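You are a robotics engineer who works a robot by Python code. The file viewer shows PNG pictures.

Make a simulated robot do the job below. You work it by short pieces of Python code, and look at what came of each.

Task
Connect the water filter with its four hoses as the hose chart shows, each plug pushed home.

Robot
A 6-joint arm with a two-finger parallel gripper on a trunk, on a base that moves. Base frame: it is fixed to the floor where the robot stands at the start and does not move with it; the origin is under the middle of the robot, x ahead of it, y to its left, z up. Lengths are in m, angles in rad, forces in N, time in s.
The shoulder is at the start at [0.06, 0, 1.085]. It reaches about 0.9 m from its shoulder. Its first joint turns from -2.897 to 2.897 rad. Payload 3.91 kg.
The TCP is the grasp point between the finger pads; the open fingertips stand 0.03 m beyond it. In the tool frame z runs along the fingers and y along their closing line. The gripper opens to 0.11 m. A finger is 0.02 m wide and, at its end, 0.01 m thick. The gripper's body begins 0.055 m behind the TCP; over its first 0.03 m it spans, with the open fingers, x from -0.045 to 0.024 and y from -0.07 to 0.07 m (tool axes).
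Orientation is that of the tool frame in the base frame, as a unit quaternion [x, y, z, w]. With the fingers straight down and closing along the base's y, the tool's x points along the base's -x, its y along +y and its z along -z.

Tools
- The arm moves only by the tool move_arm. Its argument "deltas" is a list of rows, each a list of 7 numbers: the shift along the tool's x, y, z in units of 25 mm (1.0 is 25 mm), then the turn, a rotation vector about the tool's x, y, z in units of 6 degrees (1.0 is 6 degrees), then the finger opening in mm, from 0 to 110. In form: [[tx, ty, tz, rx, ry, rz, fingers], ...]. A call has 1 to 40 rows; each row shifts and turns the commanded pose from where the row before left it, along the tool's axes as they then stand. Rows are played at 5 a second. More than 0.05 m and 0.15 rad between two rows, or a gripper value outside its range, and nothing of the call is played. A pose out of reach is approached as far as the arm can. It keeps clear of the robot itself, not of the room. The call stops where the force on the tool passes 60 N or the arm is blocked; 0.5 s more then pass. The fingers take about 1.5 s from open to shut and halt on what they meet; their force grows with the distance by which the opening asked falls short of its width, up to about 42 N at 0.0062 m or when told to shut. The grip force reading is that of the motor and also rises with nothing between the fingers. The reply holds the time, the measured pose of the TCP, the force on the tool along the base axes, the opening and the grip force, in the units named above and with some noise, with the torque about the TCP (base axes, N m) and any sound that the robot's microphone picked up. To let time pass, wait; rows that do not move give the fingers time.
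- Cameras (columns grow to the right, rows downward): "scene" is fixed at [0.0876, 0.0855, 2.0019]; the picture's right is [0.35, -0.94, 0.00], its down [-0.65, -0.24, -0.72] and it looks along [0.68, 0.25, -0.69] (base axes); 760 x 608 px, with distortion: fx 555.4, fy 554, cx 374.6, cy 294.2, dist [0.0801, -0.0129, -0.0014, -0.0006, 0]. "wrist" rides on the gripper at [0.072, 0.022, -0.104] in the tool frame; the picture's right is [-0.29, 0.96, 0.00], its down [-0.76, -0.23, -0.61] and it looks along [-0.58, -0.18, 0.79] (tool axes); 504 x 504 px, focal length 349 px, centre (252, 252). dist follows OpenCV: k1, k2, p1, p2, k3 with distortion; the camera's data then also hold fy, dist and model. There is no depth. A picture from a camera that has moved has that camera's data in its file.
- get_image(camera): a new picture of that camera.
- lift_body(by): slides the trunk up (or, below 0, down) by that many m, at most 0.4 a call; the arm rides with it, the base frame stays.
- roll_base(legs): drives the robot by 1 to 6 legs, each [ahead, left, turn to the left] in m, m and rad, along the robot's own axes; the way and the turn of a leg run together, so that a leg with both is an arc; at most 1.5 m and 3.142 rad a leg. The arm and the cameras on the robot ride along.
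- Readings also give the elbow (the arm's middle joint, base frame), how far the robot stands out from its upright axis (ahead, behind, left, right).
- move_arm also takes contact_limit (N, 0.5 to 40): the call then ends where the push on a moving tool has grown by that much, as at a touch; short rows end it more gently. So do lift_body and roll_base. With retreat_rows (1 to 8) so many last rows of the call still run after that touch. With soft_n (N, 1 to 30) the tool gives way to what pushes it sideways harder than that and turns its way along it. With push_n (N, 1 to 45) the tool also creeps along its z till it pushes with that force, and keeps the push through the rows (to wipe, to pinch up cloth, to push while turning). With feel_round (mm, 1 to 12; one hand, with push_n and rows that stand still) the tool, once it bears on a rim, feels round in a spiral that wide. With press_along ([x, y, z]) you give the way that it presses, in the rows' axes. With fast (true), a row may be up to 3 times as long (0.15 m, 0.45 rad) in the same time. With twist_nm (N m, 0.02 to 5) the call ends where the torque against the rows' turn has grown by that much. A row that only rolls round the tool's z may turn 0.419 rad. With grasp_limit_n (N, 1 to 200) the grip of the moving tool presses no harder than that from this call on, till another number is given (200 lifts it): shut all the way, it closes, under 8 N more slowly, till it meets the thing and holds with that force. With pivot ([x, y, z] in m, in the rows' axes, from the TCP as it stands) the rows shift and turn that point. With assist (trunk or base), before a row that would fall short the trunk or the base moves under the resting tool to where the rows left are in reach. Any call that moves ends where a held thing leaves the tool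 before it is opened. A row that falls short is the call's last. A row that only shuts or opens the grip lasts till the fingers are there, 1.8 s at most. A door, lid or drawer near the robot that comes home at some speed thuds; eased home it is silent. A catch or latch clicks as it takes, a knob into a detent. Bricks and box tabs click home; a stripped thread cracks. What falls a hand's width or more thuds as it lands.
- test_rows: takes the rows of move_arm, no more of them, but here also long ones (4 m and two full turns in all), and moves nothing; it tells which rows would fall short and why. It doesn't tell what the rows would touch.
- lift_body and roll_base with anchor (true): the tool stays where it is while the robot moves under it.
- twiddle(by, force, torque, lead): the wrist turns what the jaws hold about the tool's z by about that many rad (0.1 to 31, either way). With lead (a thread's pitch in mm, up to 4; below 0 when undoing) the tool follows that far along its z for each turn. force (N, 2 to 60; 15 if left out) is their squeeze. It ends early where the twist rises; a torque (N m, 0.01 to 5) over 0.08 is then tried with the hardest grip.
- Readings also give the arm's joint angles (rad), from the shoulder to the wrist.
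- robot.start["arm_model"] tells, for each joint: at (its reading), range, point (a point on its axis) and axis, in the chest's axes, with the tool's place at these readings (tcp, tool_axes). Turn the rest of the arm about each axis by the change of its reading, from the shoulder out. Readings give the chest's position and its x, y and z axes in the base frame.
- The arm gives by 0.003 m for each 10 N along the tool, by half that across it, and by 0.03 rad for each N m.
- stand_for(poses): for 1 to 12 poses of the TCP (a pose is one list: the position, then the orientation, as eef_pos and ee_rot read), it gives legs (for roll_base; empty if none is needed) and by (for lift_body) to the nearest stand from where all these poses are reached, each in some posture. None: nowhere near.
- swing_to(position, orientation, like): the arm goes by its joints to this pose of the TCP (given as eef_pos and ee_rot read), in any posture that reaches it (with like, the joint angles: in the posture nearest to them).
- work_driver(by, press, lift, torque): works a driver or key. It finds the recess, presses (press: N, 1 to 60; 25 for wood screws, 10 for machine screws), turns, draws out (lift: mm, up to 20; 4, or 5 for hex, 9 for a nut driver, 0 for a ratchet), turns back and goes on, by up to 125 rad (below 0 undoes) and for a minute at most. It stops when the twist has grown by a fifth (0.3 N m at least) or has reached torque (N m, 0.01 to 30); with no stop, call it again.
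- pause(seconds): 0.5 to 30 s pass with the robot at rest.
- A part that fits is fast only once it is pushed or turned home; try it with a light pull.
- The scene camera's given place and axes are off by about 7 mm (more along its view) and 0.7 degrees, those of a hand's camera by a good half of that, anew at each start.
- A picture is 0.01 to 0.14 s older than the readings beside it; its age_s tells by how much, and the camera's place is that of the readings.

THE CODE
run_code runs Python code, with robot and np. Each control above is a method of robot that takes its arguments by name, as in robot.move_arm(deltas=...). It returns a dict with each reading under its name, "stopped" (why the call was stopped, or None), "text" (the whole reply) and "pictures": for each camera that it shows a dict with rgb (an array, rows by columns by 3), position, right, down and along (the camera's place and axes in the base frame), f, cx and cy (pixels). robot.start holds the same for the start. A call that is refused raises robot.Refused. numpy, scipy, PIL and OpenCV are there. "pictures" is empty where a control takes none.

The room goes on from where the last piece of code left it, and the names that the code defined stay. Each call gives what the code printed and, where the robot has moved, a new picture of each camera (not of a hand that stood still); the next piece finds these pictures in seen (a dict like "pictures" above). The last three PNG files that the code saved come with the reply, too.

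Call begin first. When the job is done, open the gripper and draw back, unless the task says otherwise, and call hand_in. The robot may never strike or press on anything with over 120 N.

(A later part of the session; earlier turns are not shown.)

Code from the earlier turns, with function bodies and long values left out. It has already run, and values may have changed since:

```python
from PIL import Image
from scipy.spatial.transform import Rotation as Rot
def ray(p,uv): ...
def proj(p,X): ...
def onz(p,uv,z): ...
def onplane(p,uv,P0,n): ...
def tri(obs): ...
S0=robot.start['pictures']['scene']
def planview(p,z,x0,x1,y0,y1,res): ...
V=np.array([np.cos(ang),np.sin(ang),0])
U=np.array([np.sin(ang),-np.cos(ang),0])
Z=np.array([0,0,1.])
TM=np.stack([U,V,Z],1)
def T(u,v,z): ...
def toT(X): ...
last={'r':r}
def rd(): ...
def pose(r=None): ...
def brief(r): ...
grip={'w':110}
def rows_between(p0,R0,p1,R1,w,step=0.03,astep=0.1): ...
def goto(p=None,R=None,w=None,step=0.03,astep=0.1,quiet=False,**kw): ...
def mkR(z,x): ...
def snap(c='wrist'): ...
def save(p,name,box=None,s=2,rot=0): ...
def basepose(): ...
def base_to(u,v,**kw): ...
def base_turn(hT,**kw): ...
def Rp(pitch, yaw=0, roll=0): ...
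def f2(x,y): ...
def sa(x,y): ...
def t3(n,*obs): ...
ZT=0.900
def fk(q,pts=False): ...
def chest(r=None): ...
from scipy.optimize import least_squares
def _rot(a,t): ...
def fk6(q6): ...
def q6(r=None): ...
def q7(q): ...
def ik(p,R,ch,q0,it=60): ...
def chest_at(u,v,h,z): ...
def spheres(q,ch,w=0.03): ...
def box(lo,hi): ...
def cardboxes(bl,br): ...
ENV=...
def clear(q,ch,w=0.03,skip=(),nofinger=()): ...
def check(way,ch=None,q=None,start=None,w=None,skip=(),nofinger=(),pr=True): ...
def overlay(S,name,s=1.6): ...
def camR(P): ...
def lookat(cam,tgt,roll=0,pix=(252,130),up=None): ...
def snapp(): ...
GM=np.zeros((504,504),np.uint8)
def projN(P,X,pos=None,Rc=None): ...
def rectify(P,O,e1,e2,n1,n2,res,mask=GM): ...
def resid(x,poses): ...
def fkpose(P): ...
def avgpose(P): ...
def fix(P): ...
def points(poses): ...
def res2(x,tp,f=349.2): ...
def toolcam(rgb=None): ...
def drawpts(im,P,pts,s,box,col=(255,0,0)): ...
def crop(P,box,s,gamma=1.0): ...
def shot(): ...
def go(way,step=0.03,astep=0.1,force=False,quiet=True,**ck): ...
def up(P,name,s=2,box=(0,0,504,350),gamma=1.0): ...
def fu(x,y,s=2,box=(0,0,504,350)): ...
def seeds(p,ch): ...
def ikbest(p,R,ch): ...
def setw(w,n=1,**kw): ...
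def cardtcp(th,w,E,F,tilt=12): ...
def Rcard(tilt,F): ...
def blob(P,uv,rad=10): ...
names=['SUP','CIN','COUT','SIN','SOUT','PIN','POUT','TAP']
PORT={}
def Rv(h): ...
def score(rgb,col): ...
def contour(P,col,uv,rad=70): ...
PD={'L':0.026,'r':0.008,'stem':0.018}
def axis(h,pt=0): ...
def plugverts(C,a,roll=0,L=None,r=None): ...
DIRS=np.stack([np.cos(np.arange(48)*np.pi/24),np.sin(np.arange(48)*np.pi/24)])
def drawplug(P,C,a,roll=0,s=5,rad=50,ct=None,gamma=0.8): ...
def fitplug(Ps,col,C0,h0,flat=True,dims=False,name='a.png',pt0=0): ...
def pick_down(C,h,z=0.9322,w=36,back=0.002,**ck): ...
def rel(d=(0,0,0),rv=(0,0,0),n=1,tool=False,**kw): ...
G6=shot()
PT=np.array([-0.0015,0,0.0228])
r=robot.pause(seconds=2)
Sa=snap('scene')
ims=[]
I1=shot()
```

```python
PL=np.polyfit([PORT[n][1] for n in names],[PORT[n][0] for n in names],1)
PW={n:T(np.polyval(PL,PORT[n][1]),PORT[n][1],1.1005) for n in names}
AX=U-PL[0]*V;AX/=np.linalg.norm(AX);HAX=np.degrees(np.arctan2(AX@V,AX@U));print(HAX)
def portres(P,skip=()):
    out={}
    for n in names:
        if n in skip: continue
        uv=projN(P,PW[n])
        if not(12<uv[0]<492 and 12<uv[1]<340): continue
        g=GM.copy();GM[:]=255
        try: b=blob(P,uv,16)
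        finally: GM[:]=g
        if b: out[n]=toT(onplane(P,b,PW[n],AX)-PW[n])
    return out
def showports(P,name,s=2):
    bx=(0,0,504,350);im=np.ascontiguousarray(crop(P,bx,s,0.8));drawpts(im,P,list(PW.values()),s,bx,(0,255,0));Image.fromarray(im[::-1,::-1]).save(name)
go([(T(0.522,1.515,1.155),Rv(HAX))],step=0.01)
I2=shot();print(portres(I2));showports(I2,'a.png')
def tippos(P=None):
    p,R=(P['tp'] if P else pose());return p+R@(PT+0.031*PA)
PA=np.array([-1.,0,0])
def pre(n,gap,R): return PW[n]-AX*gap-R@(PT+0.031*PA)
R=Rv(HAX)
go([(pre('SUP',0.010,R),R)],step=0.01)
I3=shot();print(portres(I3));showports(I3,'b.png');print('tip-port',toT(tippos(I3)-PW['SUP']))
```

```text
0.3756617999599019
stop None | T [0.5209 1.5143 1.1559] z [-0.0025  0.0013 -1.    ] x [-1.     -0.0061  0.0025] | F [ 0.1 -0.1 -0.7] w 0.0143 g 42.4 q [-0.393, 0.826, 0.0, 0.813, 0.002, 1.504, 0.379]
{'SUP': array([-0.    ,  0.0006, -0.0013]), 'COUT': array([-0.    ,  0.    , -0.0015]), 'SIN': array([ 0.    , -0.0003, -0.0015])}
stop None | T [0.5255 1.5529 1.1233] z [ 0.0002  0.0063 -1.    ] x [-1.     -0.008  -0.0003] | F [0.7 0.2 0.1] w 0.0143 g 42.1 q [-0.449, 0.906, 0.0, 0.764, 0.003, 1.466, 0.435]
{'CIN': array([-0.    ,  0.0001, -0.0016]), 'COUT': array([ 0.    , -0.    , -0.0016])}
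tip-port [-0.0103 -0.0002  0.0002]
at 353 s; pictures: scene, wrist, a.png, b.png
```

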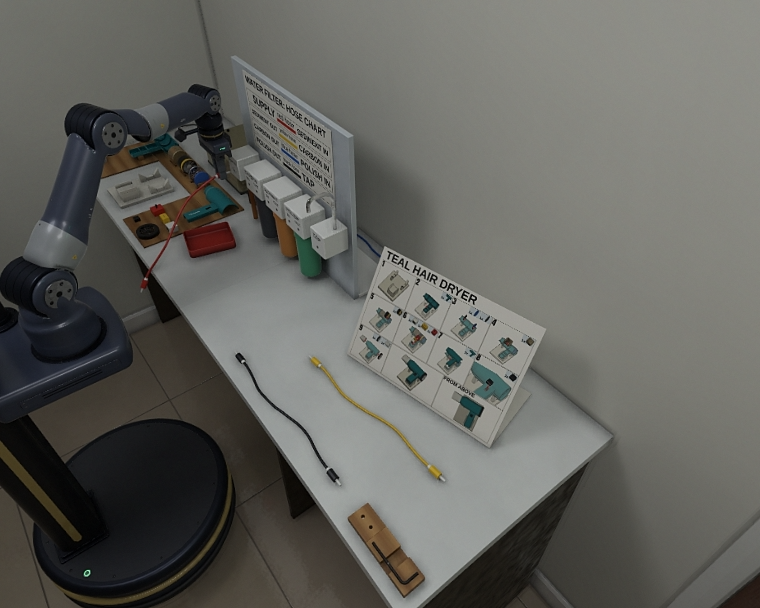

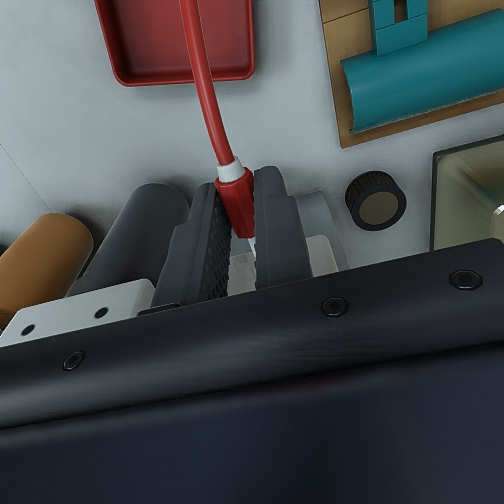

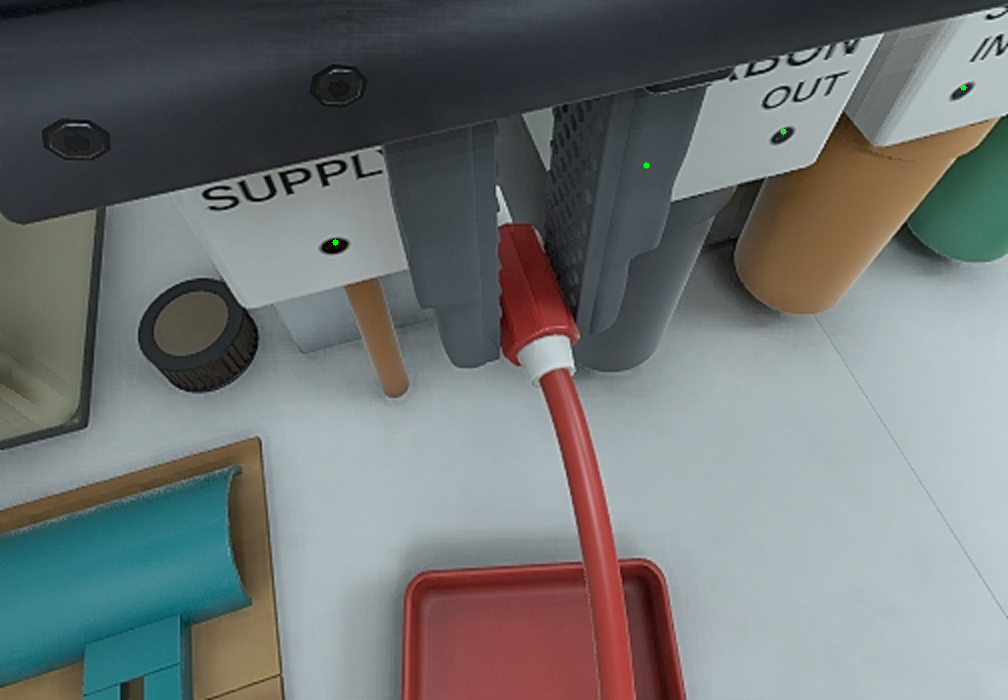

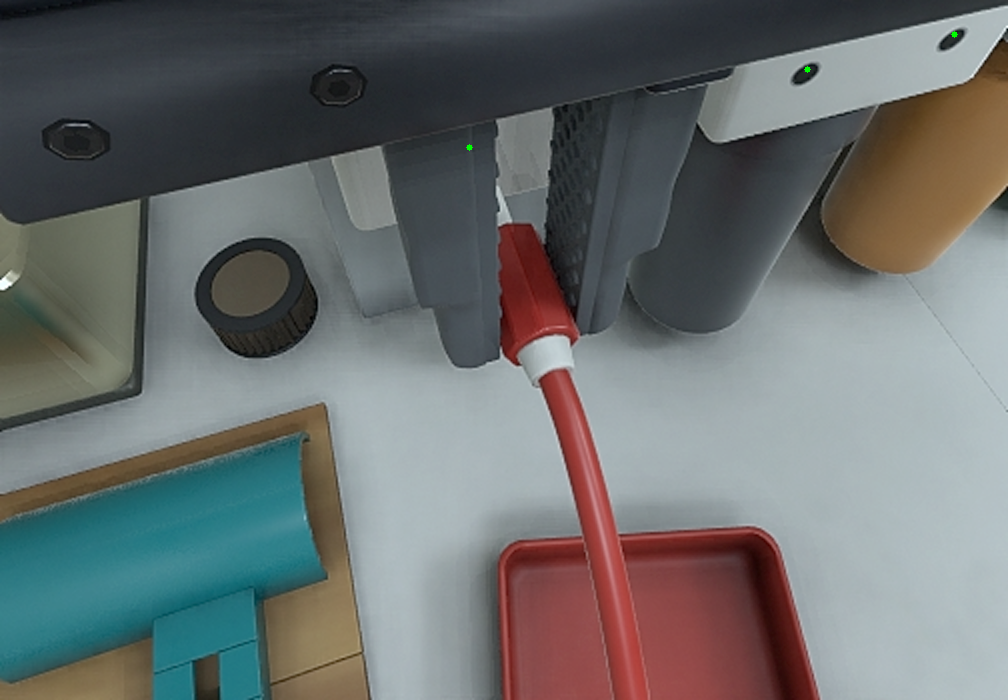

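```python
def depth(n): 
    d=tippos()-PW[n];return np.array([d@AX,d@np.cross(Z,AX),d[2]])
def feed(n,d,lim=8,step=0.001,**kw):
    p,R=pose();k=max(1,int(round(abs(d)/step)));row=[float(x) for x in R.T@AX*d/k/0.025]+[0,0,0,grip['w']]
    if lim: kw['contact_limit']=lim
    r=robot.move_arm(deltas=[row]*k,**kw);last['r']=r;st=r['stopped'];tx=r['text']
    extra=[l for l in tx.split('\n') if any(s in l.lower() for s in('sound','click','heard','thud'))]
    r=rd();print('depth mm',(depth(n)*1000).round(1),'F',toT(r['mean force']).round(1),'tq',toT(r['ft_torque']).round(2),'w',r['gripper_width'],'|',st and st[:70],extra,[l for l in r['text'].split('\n') if 'sound' in l.lower()])
    return st
rel([0,0,-0.0006])
for d in (0.008,0.004,0.004,0.004,0.004):
    if feed('SUP',d): break
I4=shot();up(I4,'a.png')
```

```text
stop None | T [0.5255 1.5526 1.123 ] z [ 0.0002  0.0063 -1.    ] x [-1.     -0.008  -0.0003] | F [-0.4  0.3  0.1] w 0.0143 g 42.1 q [-0.449, 0.906, 0.0, 0.766, 0.003, 1.464, 0.435]
depth mm [-1.9  1.4 -0.4] F [-0.3 -0.   0.2] tq [ 0.03 -0.03 -0.02] w 0.0143 | None [] []
depth mm [3.4 0.6 0. ] F [-0.2 -0.1 -0.6] tq [ 0.01 -0.    0.01] w 0.0143 | None [] []
depth mm [ 6.1  0.3 -0.3] F [-0.8  2.  -0.8] tq [-0.01 -0.03  0.08] w 0.0143 | None [] []
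depth mm [ 9.4  1.3 -0.6] F [-4.5  1.5 -0.8] tq [0.03 0.1  0.03] w 0.0143 | None [] []
depth mm [11.3  0.8 -0.9] F [-4.8  2.4 -0.2] tq [0.05 0.08 0.06] w 0.0143 | None [] []
at 363 s; pictures: scene, wrist, a.png
```

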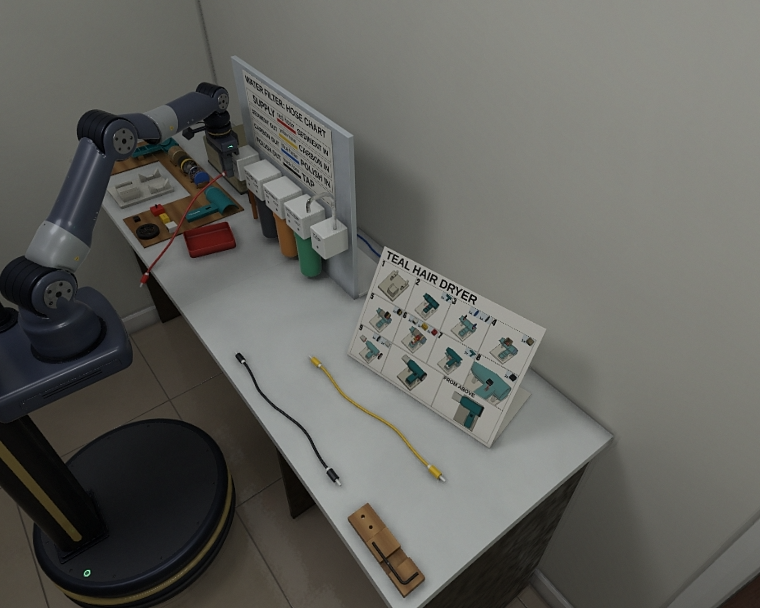

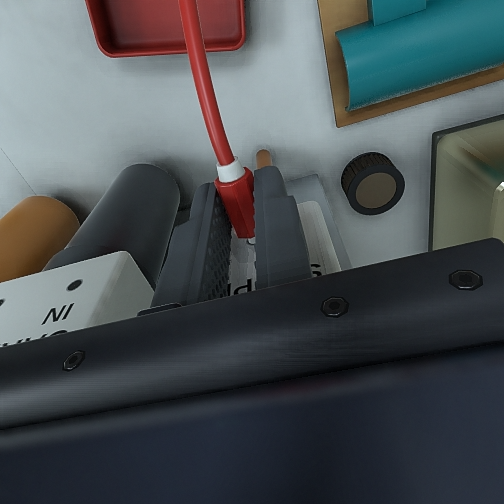

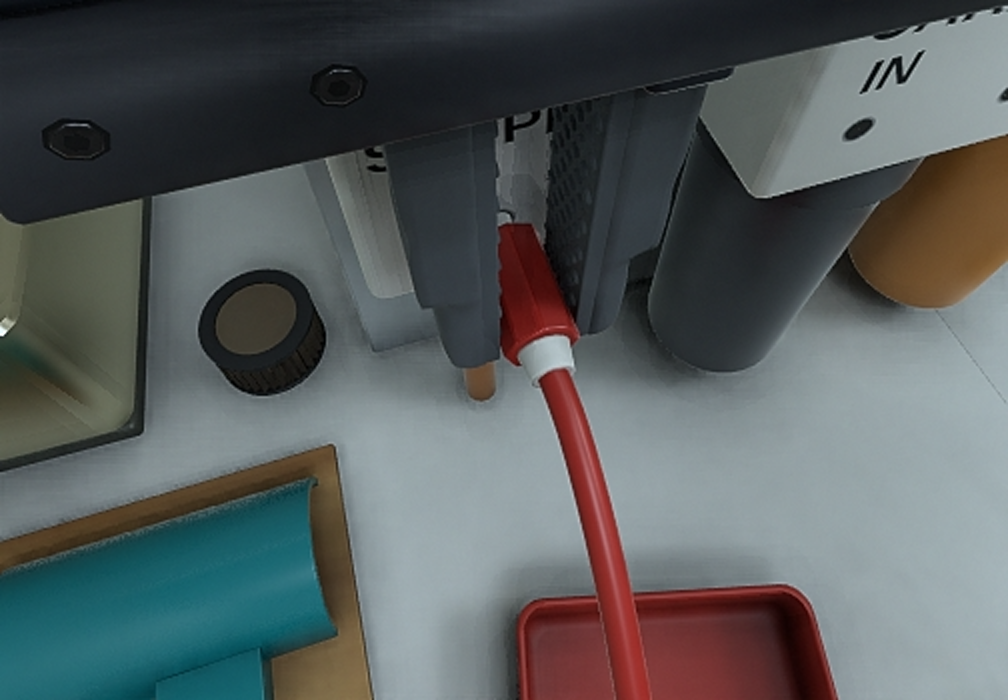

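```python
for i in range(8):
    st=feed('SUP',0.002,lim=12)
    if st or toT(last['r']['mean force'])[0]<-20: break
print(last['r']['text'])
I4=shot();save(I4,'a.png',box=(170,130,320,300),s=5,rot=180)
```

```text
depth mm [14.5  1.7 -1. ] F [-6.7  1.9  0.5] tq [0.02 0.11 0.07] w 0.0143 | None [] []
depth mm [14.1 -0.2 -1.1] F [-9.8  1.1 -1.4] tq [-0.    0.21  0.05] w 0.0143 | None [] []
depth mm [15.8  1.  -2. ] F [-12.6   1.1   0.4] tq [0.02 0.23 0.01] w 0.0143 | None [] []
depth mm [18.2  1.5 -0.7] F [-10.    1.6  -1.9] tq [0.03 0.25 0.02] w 0.0143 | None ['heard: snap'] []
depth mm [19.3  1.2 -0.5] F [-13.1   1.2  -1.2] tq [0.04 0.29 0.02] w 0.0143 | None [] []
depth mm [19.3  1.2 -0.5] F [-17.    0.6   0.1] tq [0.02 0.31 0.01] w 0.0143 | None [] []
depth mm [19.3  1.2 -0.6] F [-24.4  -1.4   0.2] tq [-0.04  0.33 -0.01] w 0.0143 | None [] []
clock: 371.5
eef_pos: [1.3077, 1.006, 1.1233]
ee_rot: [0.279, 0.96, 0.004, -0.009]
force: [-20.9, 12.2, 0.4]
mean force: [-21.25, 12.0, 0.17]
ft_torque: [0.15, 0.3, -0.01]
gripper_width: 0.0143
grasp_force: 41.8
joint angles: [-0.426, 1.033, 0.0, 0.536, 0.01, 1.59, 0.41]
elbow: [0.9801, 1.0554, 1.3572]
trunk travel left (down, up): [-0.585, 0.005]
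robot x, y, heading: [0.6369, 1.1312, -0.581]
stands out: [0.687, 0.296, 0.32, 0.296]
chest position: [0.6347, 1.1331, 1.1442]
chest axes: [[0.8371, -0.5471, 0.0013], [0.5471, 0.8371, -0.0009], [-0.0006, 0.0015, 1.0]]
at 372 s; pictures: scene, wrist, a.png
```

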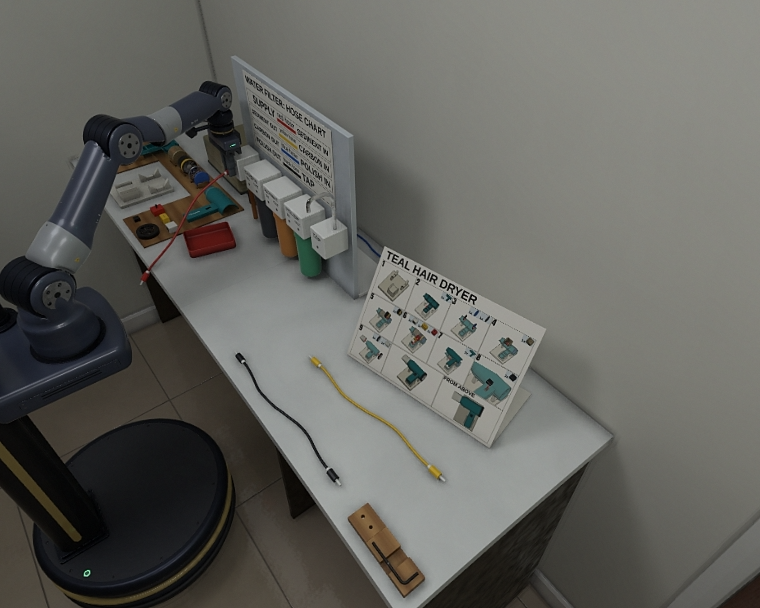

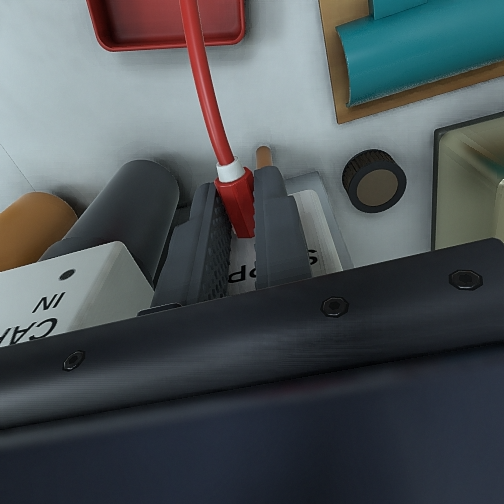

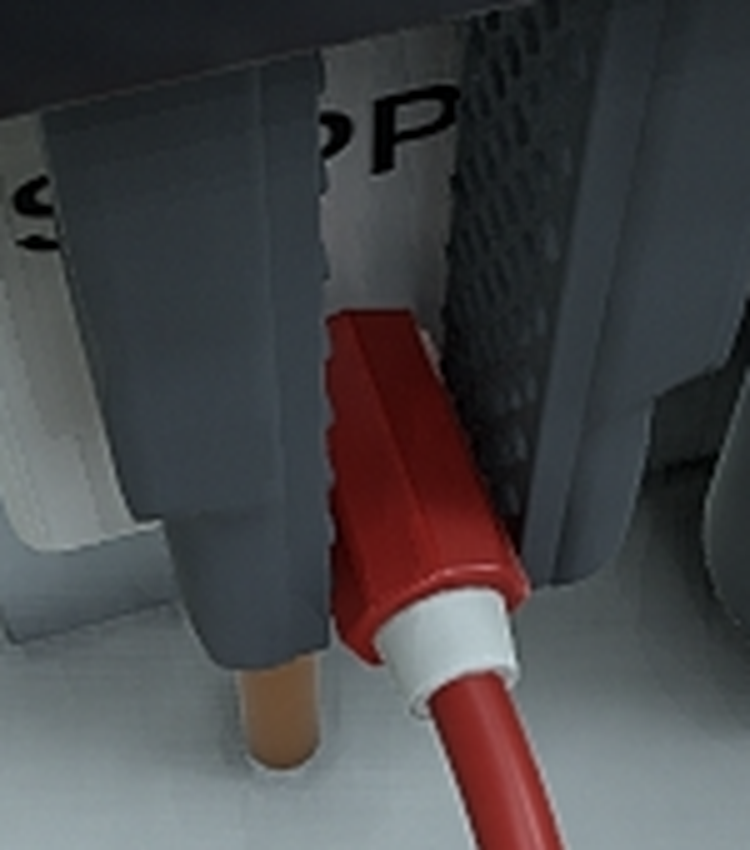

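```python
feed('SUP',-0.004,lim=None)
for i in range(6):
    feed('SUP',-0.001,lim=None)
    if toT(last['r']['mean force'])[0]>3.5: break
feed('SUP',0.002,lim=None)
setw(32,2)
rel([0,0,0.05],n=5)
go([(T(0.50,1.52,1.21),Rp(75))]);setw(110)
J1=shot();up(J1,'a.png')
```

```text
depth mm [19.3  1.3 -0.6] F [-13.5   1.4  -0.2] tq [-0.01  0.29  0.03] w 0.0143 | None [] []
depth mm [19.3  1.2 -0.6] F [-12.2   0.4  -0.2] tq [0.02 0.2  0.04] w 0.0143 | None [] []
depth mm [19.4  1.3 -0.5] F [-9.1  0.7 -0.3] tq [-0.    0.15  0.03] w 0.0143 | None [] []
depth mm [19.3  1.3 -0.5] F [-4.6  2.5 -0.2] tq [0.03 0.14 0.05] w 0.0143 | None [] []
depth mm [19.4  1.3 -0.5] F [-2.7  1.4  0.6] tq [0.05 0.09 0.03] w 0.0143 | None [] []
depth mm [19.4  1.2 -0.5] F [0.3 2.  0. ] tq [0.07 0.02 0.06] w 0.0143 | None [] []
depth mm [19.4  1.1 -0.4] F [ 2.6  1.1 -2.2] tq [0.02 0.01 0.  ] w 0.0143 | None [] []
depth mm [19.3  1.2 -0.6] F [-2.3  1.2 -1.4] tq [ 0.02  0.1  -0.01] w 0.0143 | None [] []
stop None | T [0.5564 1.5532 1.1216] z [ 0.0011 -0.0038 -1.    ] x [-1.     -0.0061 -0.0011] | F [-0.2  0.3 -0.7] w 0.0323 g 0.0 q [-0.431, 1.009, 0.0, 0.581, -0.002, 1.55, 0.415]
stop None | T [0.5562 1.5533 1.173 ] z [ 0.0031 -0.0033 -1.    ] x [-1.     -0.0061 -0.003 ] | F [ 1.  -0.4 -0.5] w 0.0323 g 0.1 q [-0.429, 0.997, 0.0, 0.452, -0.002, 1.689, 0.415]
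stop None | T [0.5    1.5186 1.2089] z [ 0.2564  0.0073 -0.9665] x [-0.9666 -0.0001 -0.2564] | F [ 0.1 -0.5  0. ] w 0.0323 g 0.0 q [-0.454, 0.599, 0.0, 1.047, -0.11, 1.258, 0.468]
stop None | T [0.4991 1.5178 1.2089] z [ 0.2555  0.0024 -0.9668] x [-0.9668  0.0032 -0.2555] | F [ 1.1 -0.7 -0.2] w 0.11 g 0.1 q [-0.454, 0.6, 0.0, 1.042, -0.112, 1.265, 0.468]
at 385 s; pictures: scene, wrist, a.png
```

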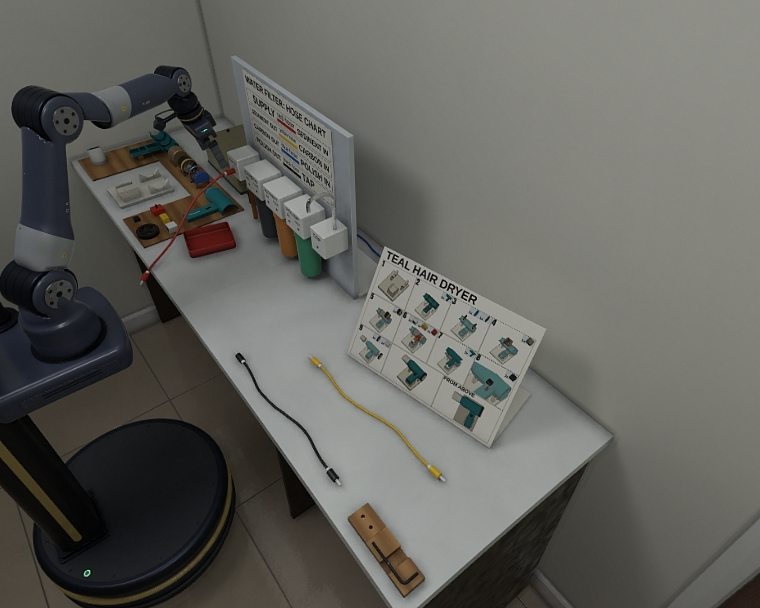

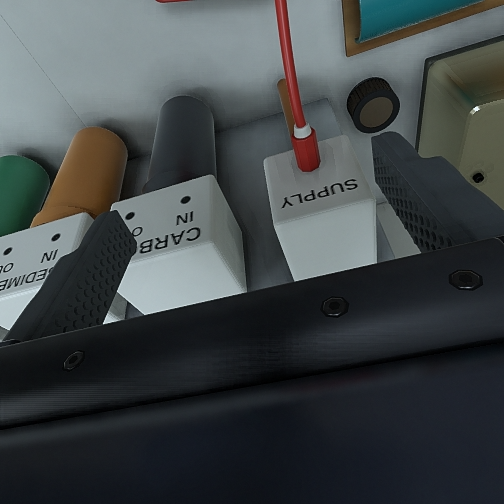

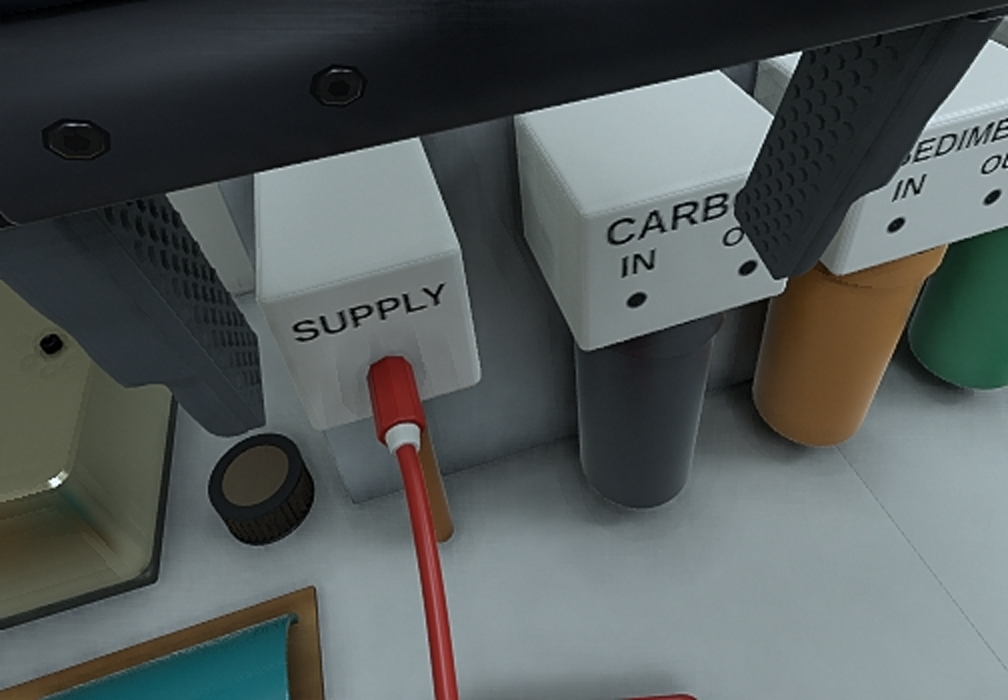

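```python
go([(T(0.36,1.40,1.24),Rv(0))])
base_to(-0.22,1.33);base_to(-0.22,1.72)
Sa=snap('scene')
C0=onz(S0,(146,276),0.905);print(toT(C0))
c0=toT(C0)
go([(T(0.24,1.60,1.15),Rv(-70)),(C0+T(0.0,0.03,0.11),Rv(-100))]);G1=shot()
go([(C0+T(0.0,0.0,0.11),Rv(-175))]);G2=shot()
up(G1,'a.png');up(G2,'b.png')
```

```text
stop None | T [0.3616 1.4011 1.2407] z [ 0.0033  0.003  -1.    ] x [-1.     -0.0022 -0.0033] | F [-0.3  0.3  0.5] w 0.11 g 0.1 q [-0.279, 0.246, 0.0, 1.414, 0.003, 1.477, 0.269]
base [-0.221  1.329 -0.004] None
base [-0.221  1.723 -0.008] None
[0.229 1.494 0.905]
stop None | T [0.2299 1.5231 1.0149] z [-0.0039  0.005  -1.    ] x [0.1711 0.9852 0.0042] | F [-0.2 -0.1 -0.8] w 0.11 g 0.0 q [0.473, 0.644, 0.0, 1.602, 0.005, 0.899, 1.26]
stop None | T [0.2273 1.4955 1.0159] z [ 0.0025 -0.0013 -1.    ] x [0.9966 0.0827 0.0024] | F [0.8 0.4 0.9] w 0.11 g 0.0 q [0.525, 0.661, 0.0, 1.567, 0.0, 0.909, 2.527]
at 401 s; pictures: scene, wrist, a.png, b.png
```

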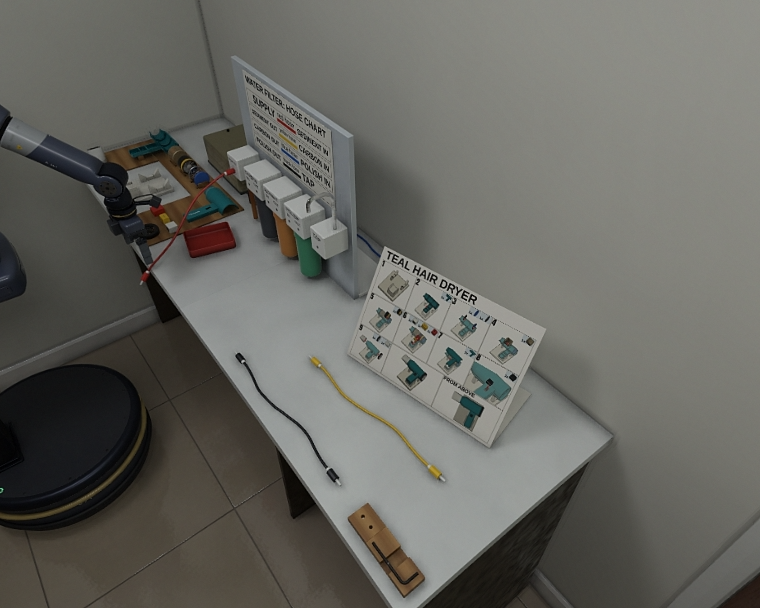

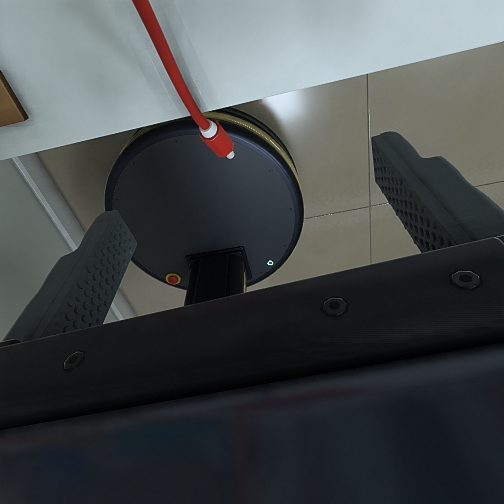

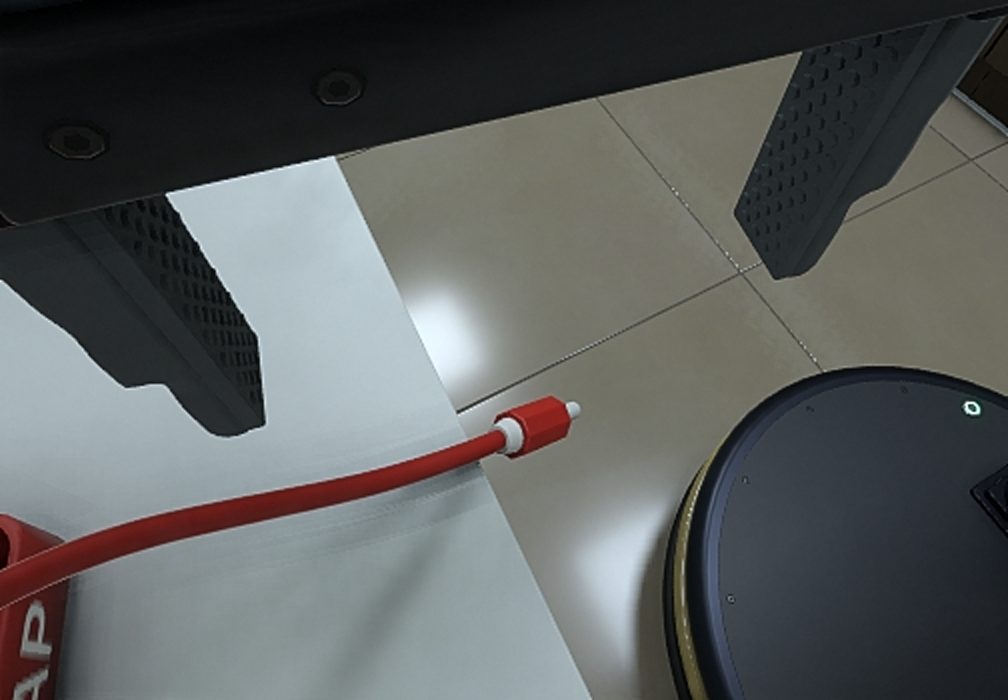

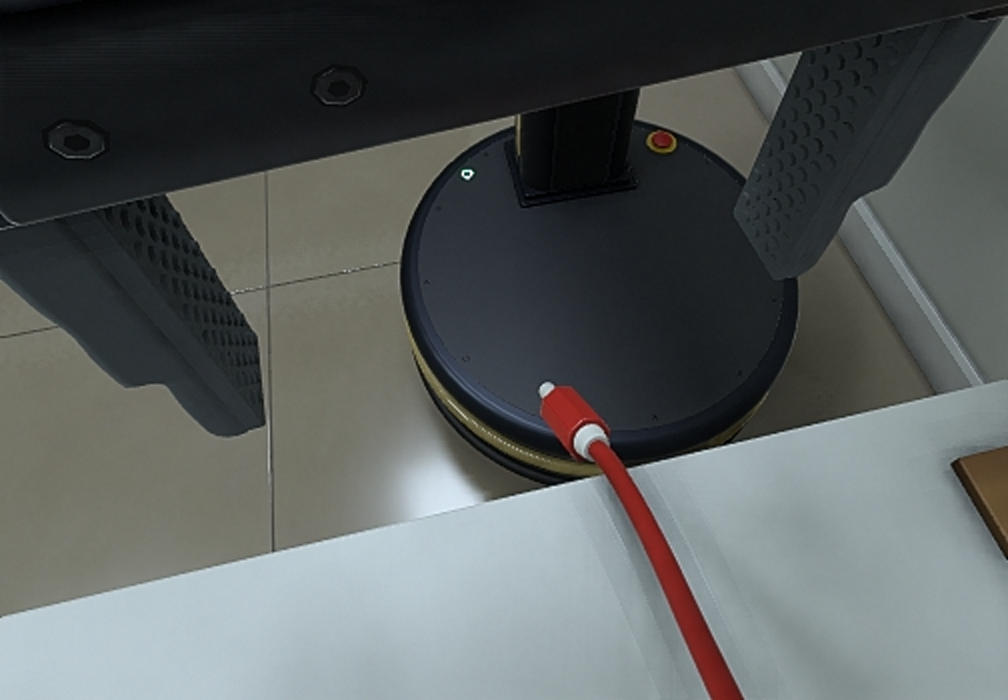

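```python
C0,_=tri([(G1,fu(533,425)),(G2,fu(573,420))]);tp_=t3('tip',(G1,fu(573,410)),(G2,fu(546,390)));cl=t3('collar',(G1,fu(501,440)),(G2,fu(597,444)))
d=tp_-cl;print(np.linalg.norm(d),np.degrees(np.arctan2(d[1],d[0])),np.degrees(np.arcsin(d[2]/np.linalg.norm(d))))
C,a,h=fitplug([G1,G2],'red',C0,-160,flat=False,pt0=-30)
C,a,h=fitplug([G1,G2],'red',C0,-160,flat=False,pt0=-30,dims=True,name='b.png')
```

```text
tip [0.2015 1.5121 0.8681] [0.0007, 0.0007]
collar [0.234  1.5191 0.8994] [0.001, 0.001]
0.045694955357440524 -167.78059500603945 -43.240351533414724
plug red [0.2184 1.515  0.8817] head -161.1 pitch -58.8 roll -19 L 0.0260 r 0.0080 rms 1.79
plug red [0.2194 1.5156 0.8848] head -169.0 pitch -36.8 roll -18 L 0.0165 r 0.0077 rms 0.98
at 401 s; pictures: a.png, b.png
```

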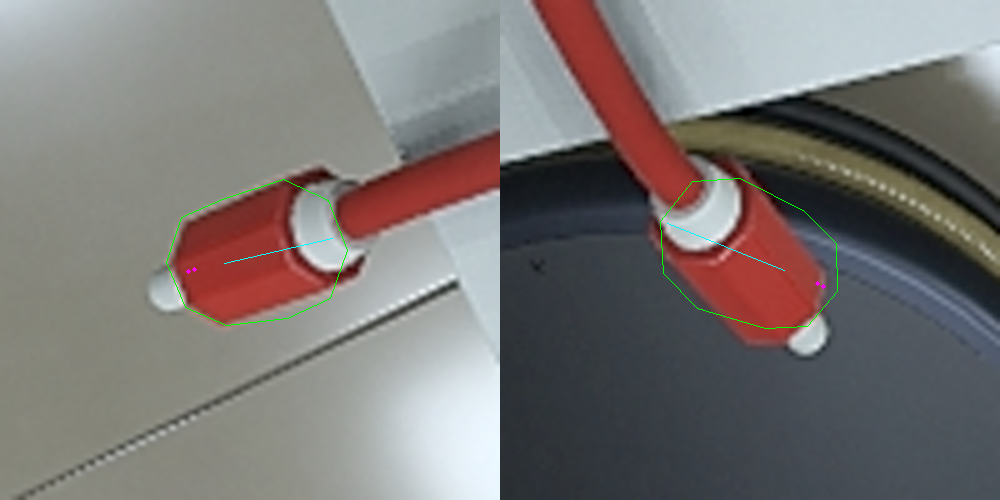

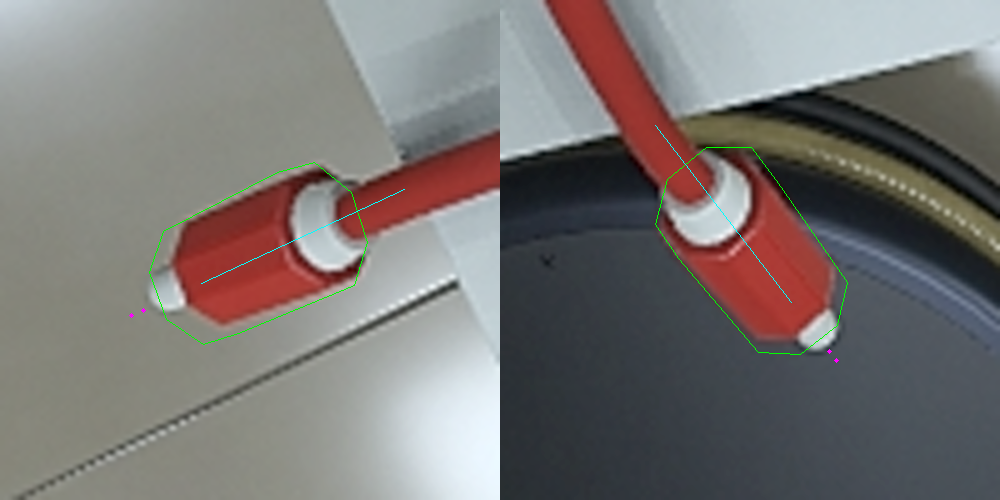

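```python
ENV['mat']=[box([0.26,1.64,0.9],[0.62,2.25,0.97])]
def fitplug(Ps,col,C0,h0,flat=True,name='a.png',pt0=0,pts=(),r=0.0077):
    cts=[contour(P,col,projN(P,C0)) for P in Ps];sup=[(c@DIRS).max(0) for c in cts];c0=toT(C0)
    a0=axis(np.radians(h0),np.radians(pt0));W=[]
    for P in Ps:
        d=projN(P,C0-0.01*a0)-projN(P,C0);d/=np.linalg.norm(d);W.append(np.where(d@DIRS>0.26,0.05,1.0))
    def un(x): return T(x[0],x[1],ZT+0.008 if flat else x[2]),axis(x[3],0 if flat else x[4]),x[5],PD['L'],x[6]
    def f(x):
        C,a,ro,L,rr=un(x);vs=plugverts(C,a,ro,L,rr)
        return np.concatenate([w*((projN(P,vs)@DIRS).max(0)-s) for P,s,w in zip(Ps,sup,W)]+[(x-x0)*0.01,[(x[6]-r)/0.0002]]+[2*(projN(P,C+a*t)-uv) for P,uv,t in pts])
    best=None
    for ro in (0,0.26,0.52):
        x0=np.r_[c0,np.radians(h0),np.radians(pt0),ro,r]
        s=least_squares(f,x0,x_scale=[.001,.001,.001,.05,.05,.1,.001],loss='soft_l1')
        if best is None or s.cost<best.cost: best=s
    s=best;C,a,ro,L,rr=un(s.x)
    print('plug',col,toT(C),'head %.1f pitch %.1f roll %.0f r %.4f rms %.2f'%(np.degrees(s.x[3]),np.degrees(np.arcsin(a[2])),np.degrees(ro),rr,s.fun.std()))
    if name: Image.fromarray(np.hstack([drawplug(P,C,a,ro,s=4) for P in Ps])).save(name)
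    return C,a,np.degrees(s.x[3])
def Rplug(a,tilt=0,roll=0):
    # tool x opposite to the plug axis, z square to it and downward; tilt leans the fingers toward the tip
    R=mkR(-Z-a*(-Z@a),-a)
    return Rot.from_rotvec(a*np.radians(roll)).as_matrix()@R@_rot(np.array([0,1.,0]),-np.radians(tilt))
C=T(0.2205,1.516,0.886);a=axis(np.radians(-168),np.radians(-43))
Rq=Rplug(a);print(toT(Rq[:,2]),toT(Rq[:,0]))
way=[(C-Rq[:,2]*0.11,Rq)]
check(way+[(C-Rq[:,2]*0.018,Rq)],w=0.036)
for ro in (-40,40):
    Rs=Rplug(a,0,ro);check(way+[(C-Rs[:,2]*0.085,Rs)],w=0.11)
```

```text
[ 0.6671  0.1418 -0.7314] [0.7154 0.1521 0.682 ]
  -> [0.147 1.5   0.966] err 0.0001 dq 0.24 q5min 0.49 [0.97 0.7  2.08 1.55 0.68 0.54] {}
  -> [0.208 1.513 0.899] err 0.0000 dq 0.06 q5min 0.65 [0.79 0.94 1.95 1.86 0.65 0.35] {'table': (0.007, 'finger')}
  -> [0.147 1.5   0.966] err 0.0001 dq 0.24 q5min 0.49 [0.97 0.7  2.08 1.55 0.68 0.54] {}
  -> [0.188 1.453 0.934] err 0.0000 dq 0.13 q5min 0.73 [0.99 1.12 1.36 0.82 1.39 1.18] {'table': (0.002, 'finger')}
  -> [0.147 1.5   0.966] err 0.0001 dq 0.24 q5min 0.49 [0.97 0.7  2.08 1.55 0.68 0.54] {}
  -> [0.166 1.56  0.934] err 0.2202 dq 0.22 q5min 0.63 [ 0.29  0.97  2.44  2.86  1.23 -0.5 ] {}
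at 401 s; pictures: none, as the robot has not moved
```

```python
go([(T(0.19,1.50,1.02),Rplug(axis(np.radians(-170),np.radians(-20)))),(C-Rq[:,2]*0.10,Rq)],astep=0.05);G3=shot()
Rs=Rplug(a,0,-50)
go([(C-Rs[:,2]*0.10,Rs)],astep=0.05);G4=shot()
C,a,h=fitplug([G1,G2,G3,G4],'red',C,-168,flat=False,pt0=-43)
```

```text
stop None | T [0.1527 1.5013 0.9595] z [ 0.6709  0.1383 -0.7286] x [0.713  0.1498 0.685 ] | F [ 0.1  0.8 -0.5] w 0.11 g 0.1 q [0.949, 0.73, 0.0, 2.073, 1.6, 0.675, 0.503]
  -> [0.194 1.432 0.933] err 0.0000 dq 0.14 q5min 0.71 [0.99 1.24 1.12 0.75 1.63 1.26] {'table': (-0.004, 'finger')}
Traceback (most recent call last):
  File "code58", line 4, in <module>
    go([(C-Rs[:,2]*0.10,Rs)],astep=0.05);G4=shot()
    ~~^^^^^^^^^^^^^^^^^^^^^^^^^^^^^^^^^^
  File "code25", line 8, in go
    check(way,**ck);raise RuntimeError('path not clear')
                    ^^^^^^^^^^^^^^^^^^^^^^^^^^^^^^^^^^^^
RuntimeError: path not clear
at 406 s; pictures: scene, wrist
```

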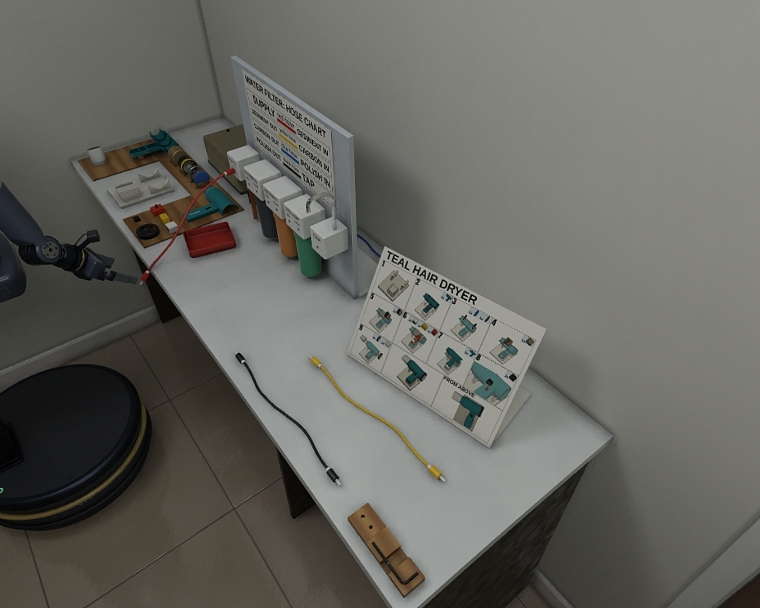

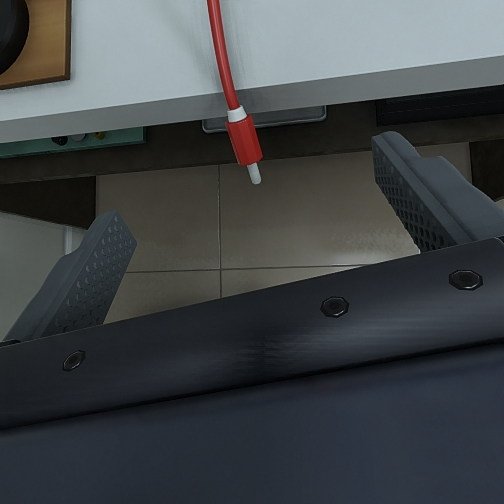

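```python
setw(70)
go([(C-Rs[:,2]*0.105-0.015*U,Rs)],astep=0.05);G4=shot()
C,a,h=fitplug([G1,G2,G3,G4],'red',C,-168,flat=False,pt0=-43)
C_,a_,h_=fitplug([G3,G4],'red',C,-168,flat=False,pt0=-43,name='b.png')
```

```text
stop None | T [0.1531 1.5014 0.9592] z [ 0.6672  0.1388 -0.7318] x [0.7162 0.1504 0.6815] | F [-0.3 -0.1 -0.3] w 0.0699 g 0.0 q [0.948, 0.731, 0.0, 2.072, 1.597, 0.675, 0.506]
stop None | T [0.1782 1.4272 0.9366] z [ 0.2652  0.8412 -0.4713] x [0.7127 0.1582 0.6834] | F [-0.3 -0.2  0.2] w 0.0699 g 0.1 q [1.019, 1.232, 0.0, 1.138, 0.726, 1.639, 1.236]
plug red [0.2198 1.5157 0.8845] head -170.7 pitch -43.9 roll 19 r 0.0072 rms 0.74
plug red [0.2196 1.5154 0.8851] head -168.3 pitch -41.5 roll 26 r 0.0074 rms 0.34
at 411 s; pictures: scene, wrist, a.png, b.png
```

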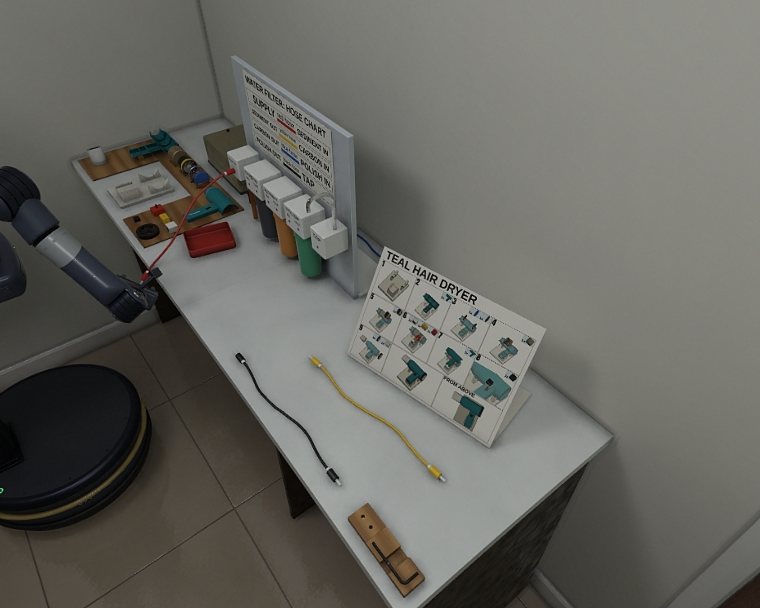

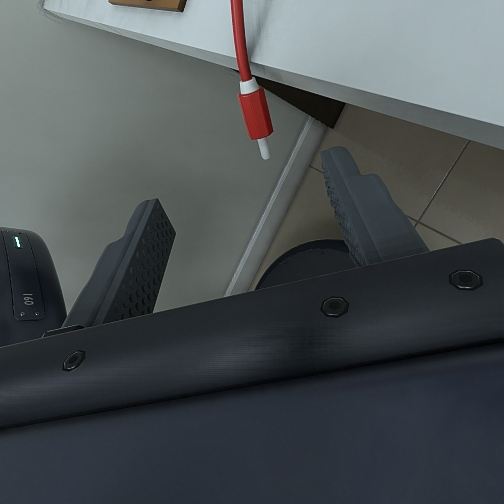

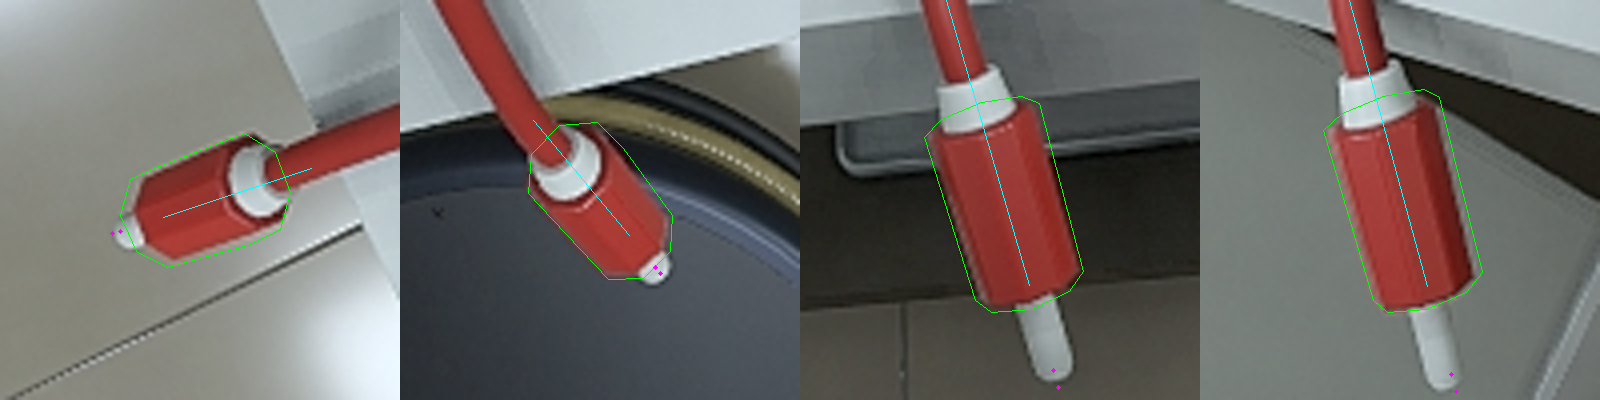

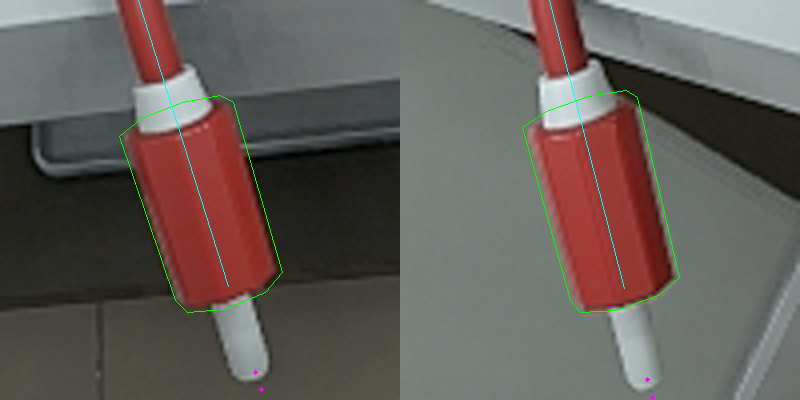

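```python
def uncrop(P,C,xy,s=4,rad=50):
    uv=projN(P,C);bx=(min(max(0,int(uv[0])-rad),504-2*rad),min(max(0,int(uv[1])-rad),504-2*rad));return np.array(xy)/s-0.5+bx
tp_=t3('ball',(G3,uncrop(G3,C_,(249,362))),(G4,uncrop(G4,C_,(241,371))))
cl=t3('collar',(G3,uncrop(G3,C_,(161,76))),(G4,uncrop(G4,C_,(166,70))))
d=tp_-cl;print(np.linalg.norm(d),np.degrees(np.arctan2(d[1],d[0])),np.degrees(np.arcsin(d[2]/np.linalg.norm(d))),(toT(C_)-cl)@d/np.linalg.norm(d),(tp_-toT(C_))@d/np.linalg.norm(d),np.cross(toT(C_)-cl,d)/np.linalg.norm(d))
a=TM@d/np.linalg.norm(d)+a_;a/=np.linalg.norm(a);C=C_
Rq=Rplug(a);PT=np.array([-0.002,0,0.020])
pg=C-Rq@PT
grip['w']=36
go([(pg-Rq[:,2]*0.07,Rq),(pg-Rq[:,2]*0.03,Rq)],astep=0.05)
r=goto(pg,Rq,step=0.004,contact_limit=4)
G5=shot();Image.fromarray(drawplug(G5,C,a,s=5,rad=70)).save('a.png')
p,R=G5['tp'];print(R.T@(C-p),R.T@a)
```

```text
ball [0.2001 1.5118 0.8681] [0.0003, 0.0003]
collar [0.2334 1.5184 0.8978] [0.0002, 0.0002]
0.04513419129335977 -168.7774583877547 -41.209740594114386 0.018991328444293576 0.026142862849066185 [ 0.0001  0.0003 -0.0002]
stop None | T [0.1884 1.5083 0.9247] z [ 0.6414  0.1381 -0.7546] x [0.7397 0.1495 0.6561] | F [-1.3 -0.1  0.8] w 0.036 g 0.1 q [0.833, 0.845, 0.0, 1.991, 1.719, 0.614, 0.476]
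stop None | T [0.2097 1.5135 0.9018] z [ 0.6489  0.1267 -0.7502] x [0.7358 0.1463 0.6612] | F [-0.2  0.1  0. ] w 0.036 g 0.2 q [0.777, 0.925, 0.0, 1.95, 1.855, 0.607, 0.389]
[-0.0033 -0.0005  0.0195] [-1.      0.0017 -0.0005]
at 418 s; pictures: scene, wrist, a.png
```

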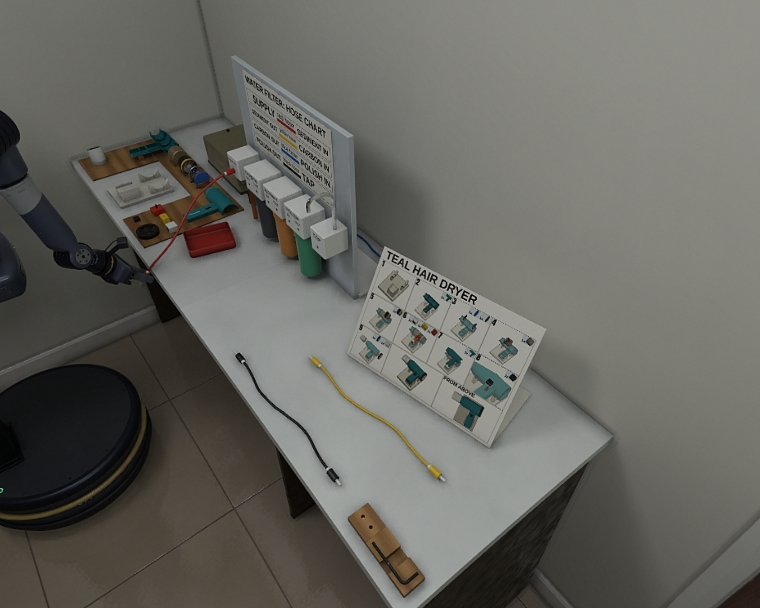

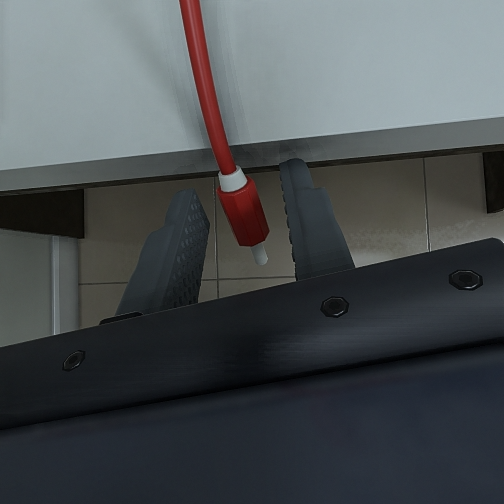

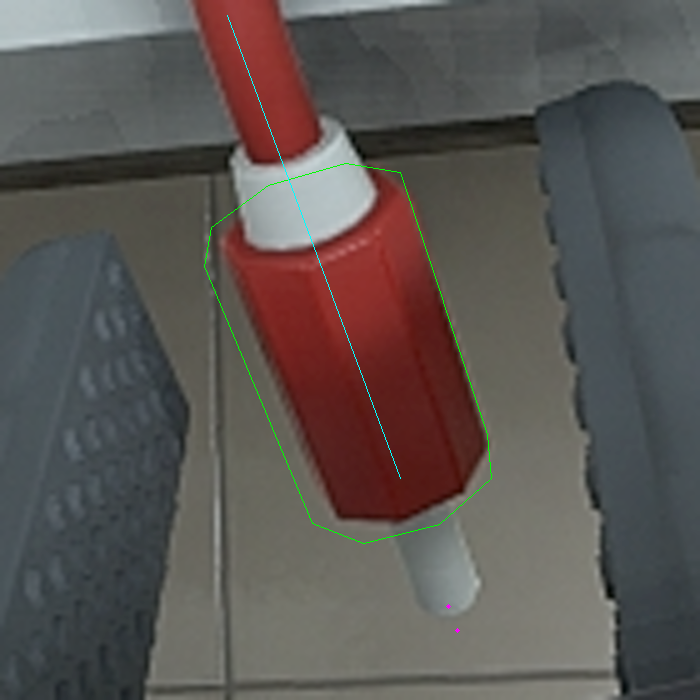

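```python
for w in (26,22,18,14): r=robot.move_arm(deltas=[[0,0,0,0,0,0,w]]*2)
setw(0,3)
G6b=shot()
bx=(170,110,320,290)
Image.fromarray(np.hstack([crop(P,bx,3,0.7) for P in (G5,G6b,G6)])).save('a.png')
```

```text
stop None | T [0.21   1.5131 0.9017] z [ 0.6532  0.1251 -0.7468] x [0.7319 0.1482 0.6651] | F [-0.1 -1.   0.7] w 0.0142 g 39.5 q [0.778, 0.925, 0.0, 1.953, 1.866, 0.611, 0.375]
at 423 s; pictures: scene, wrist, a.png
```

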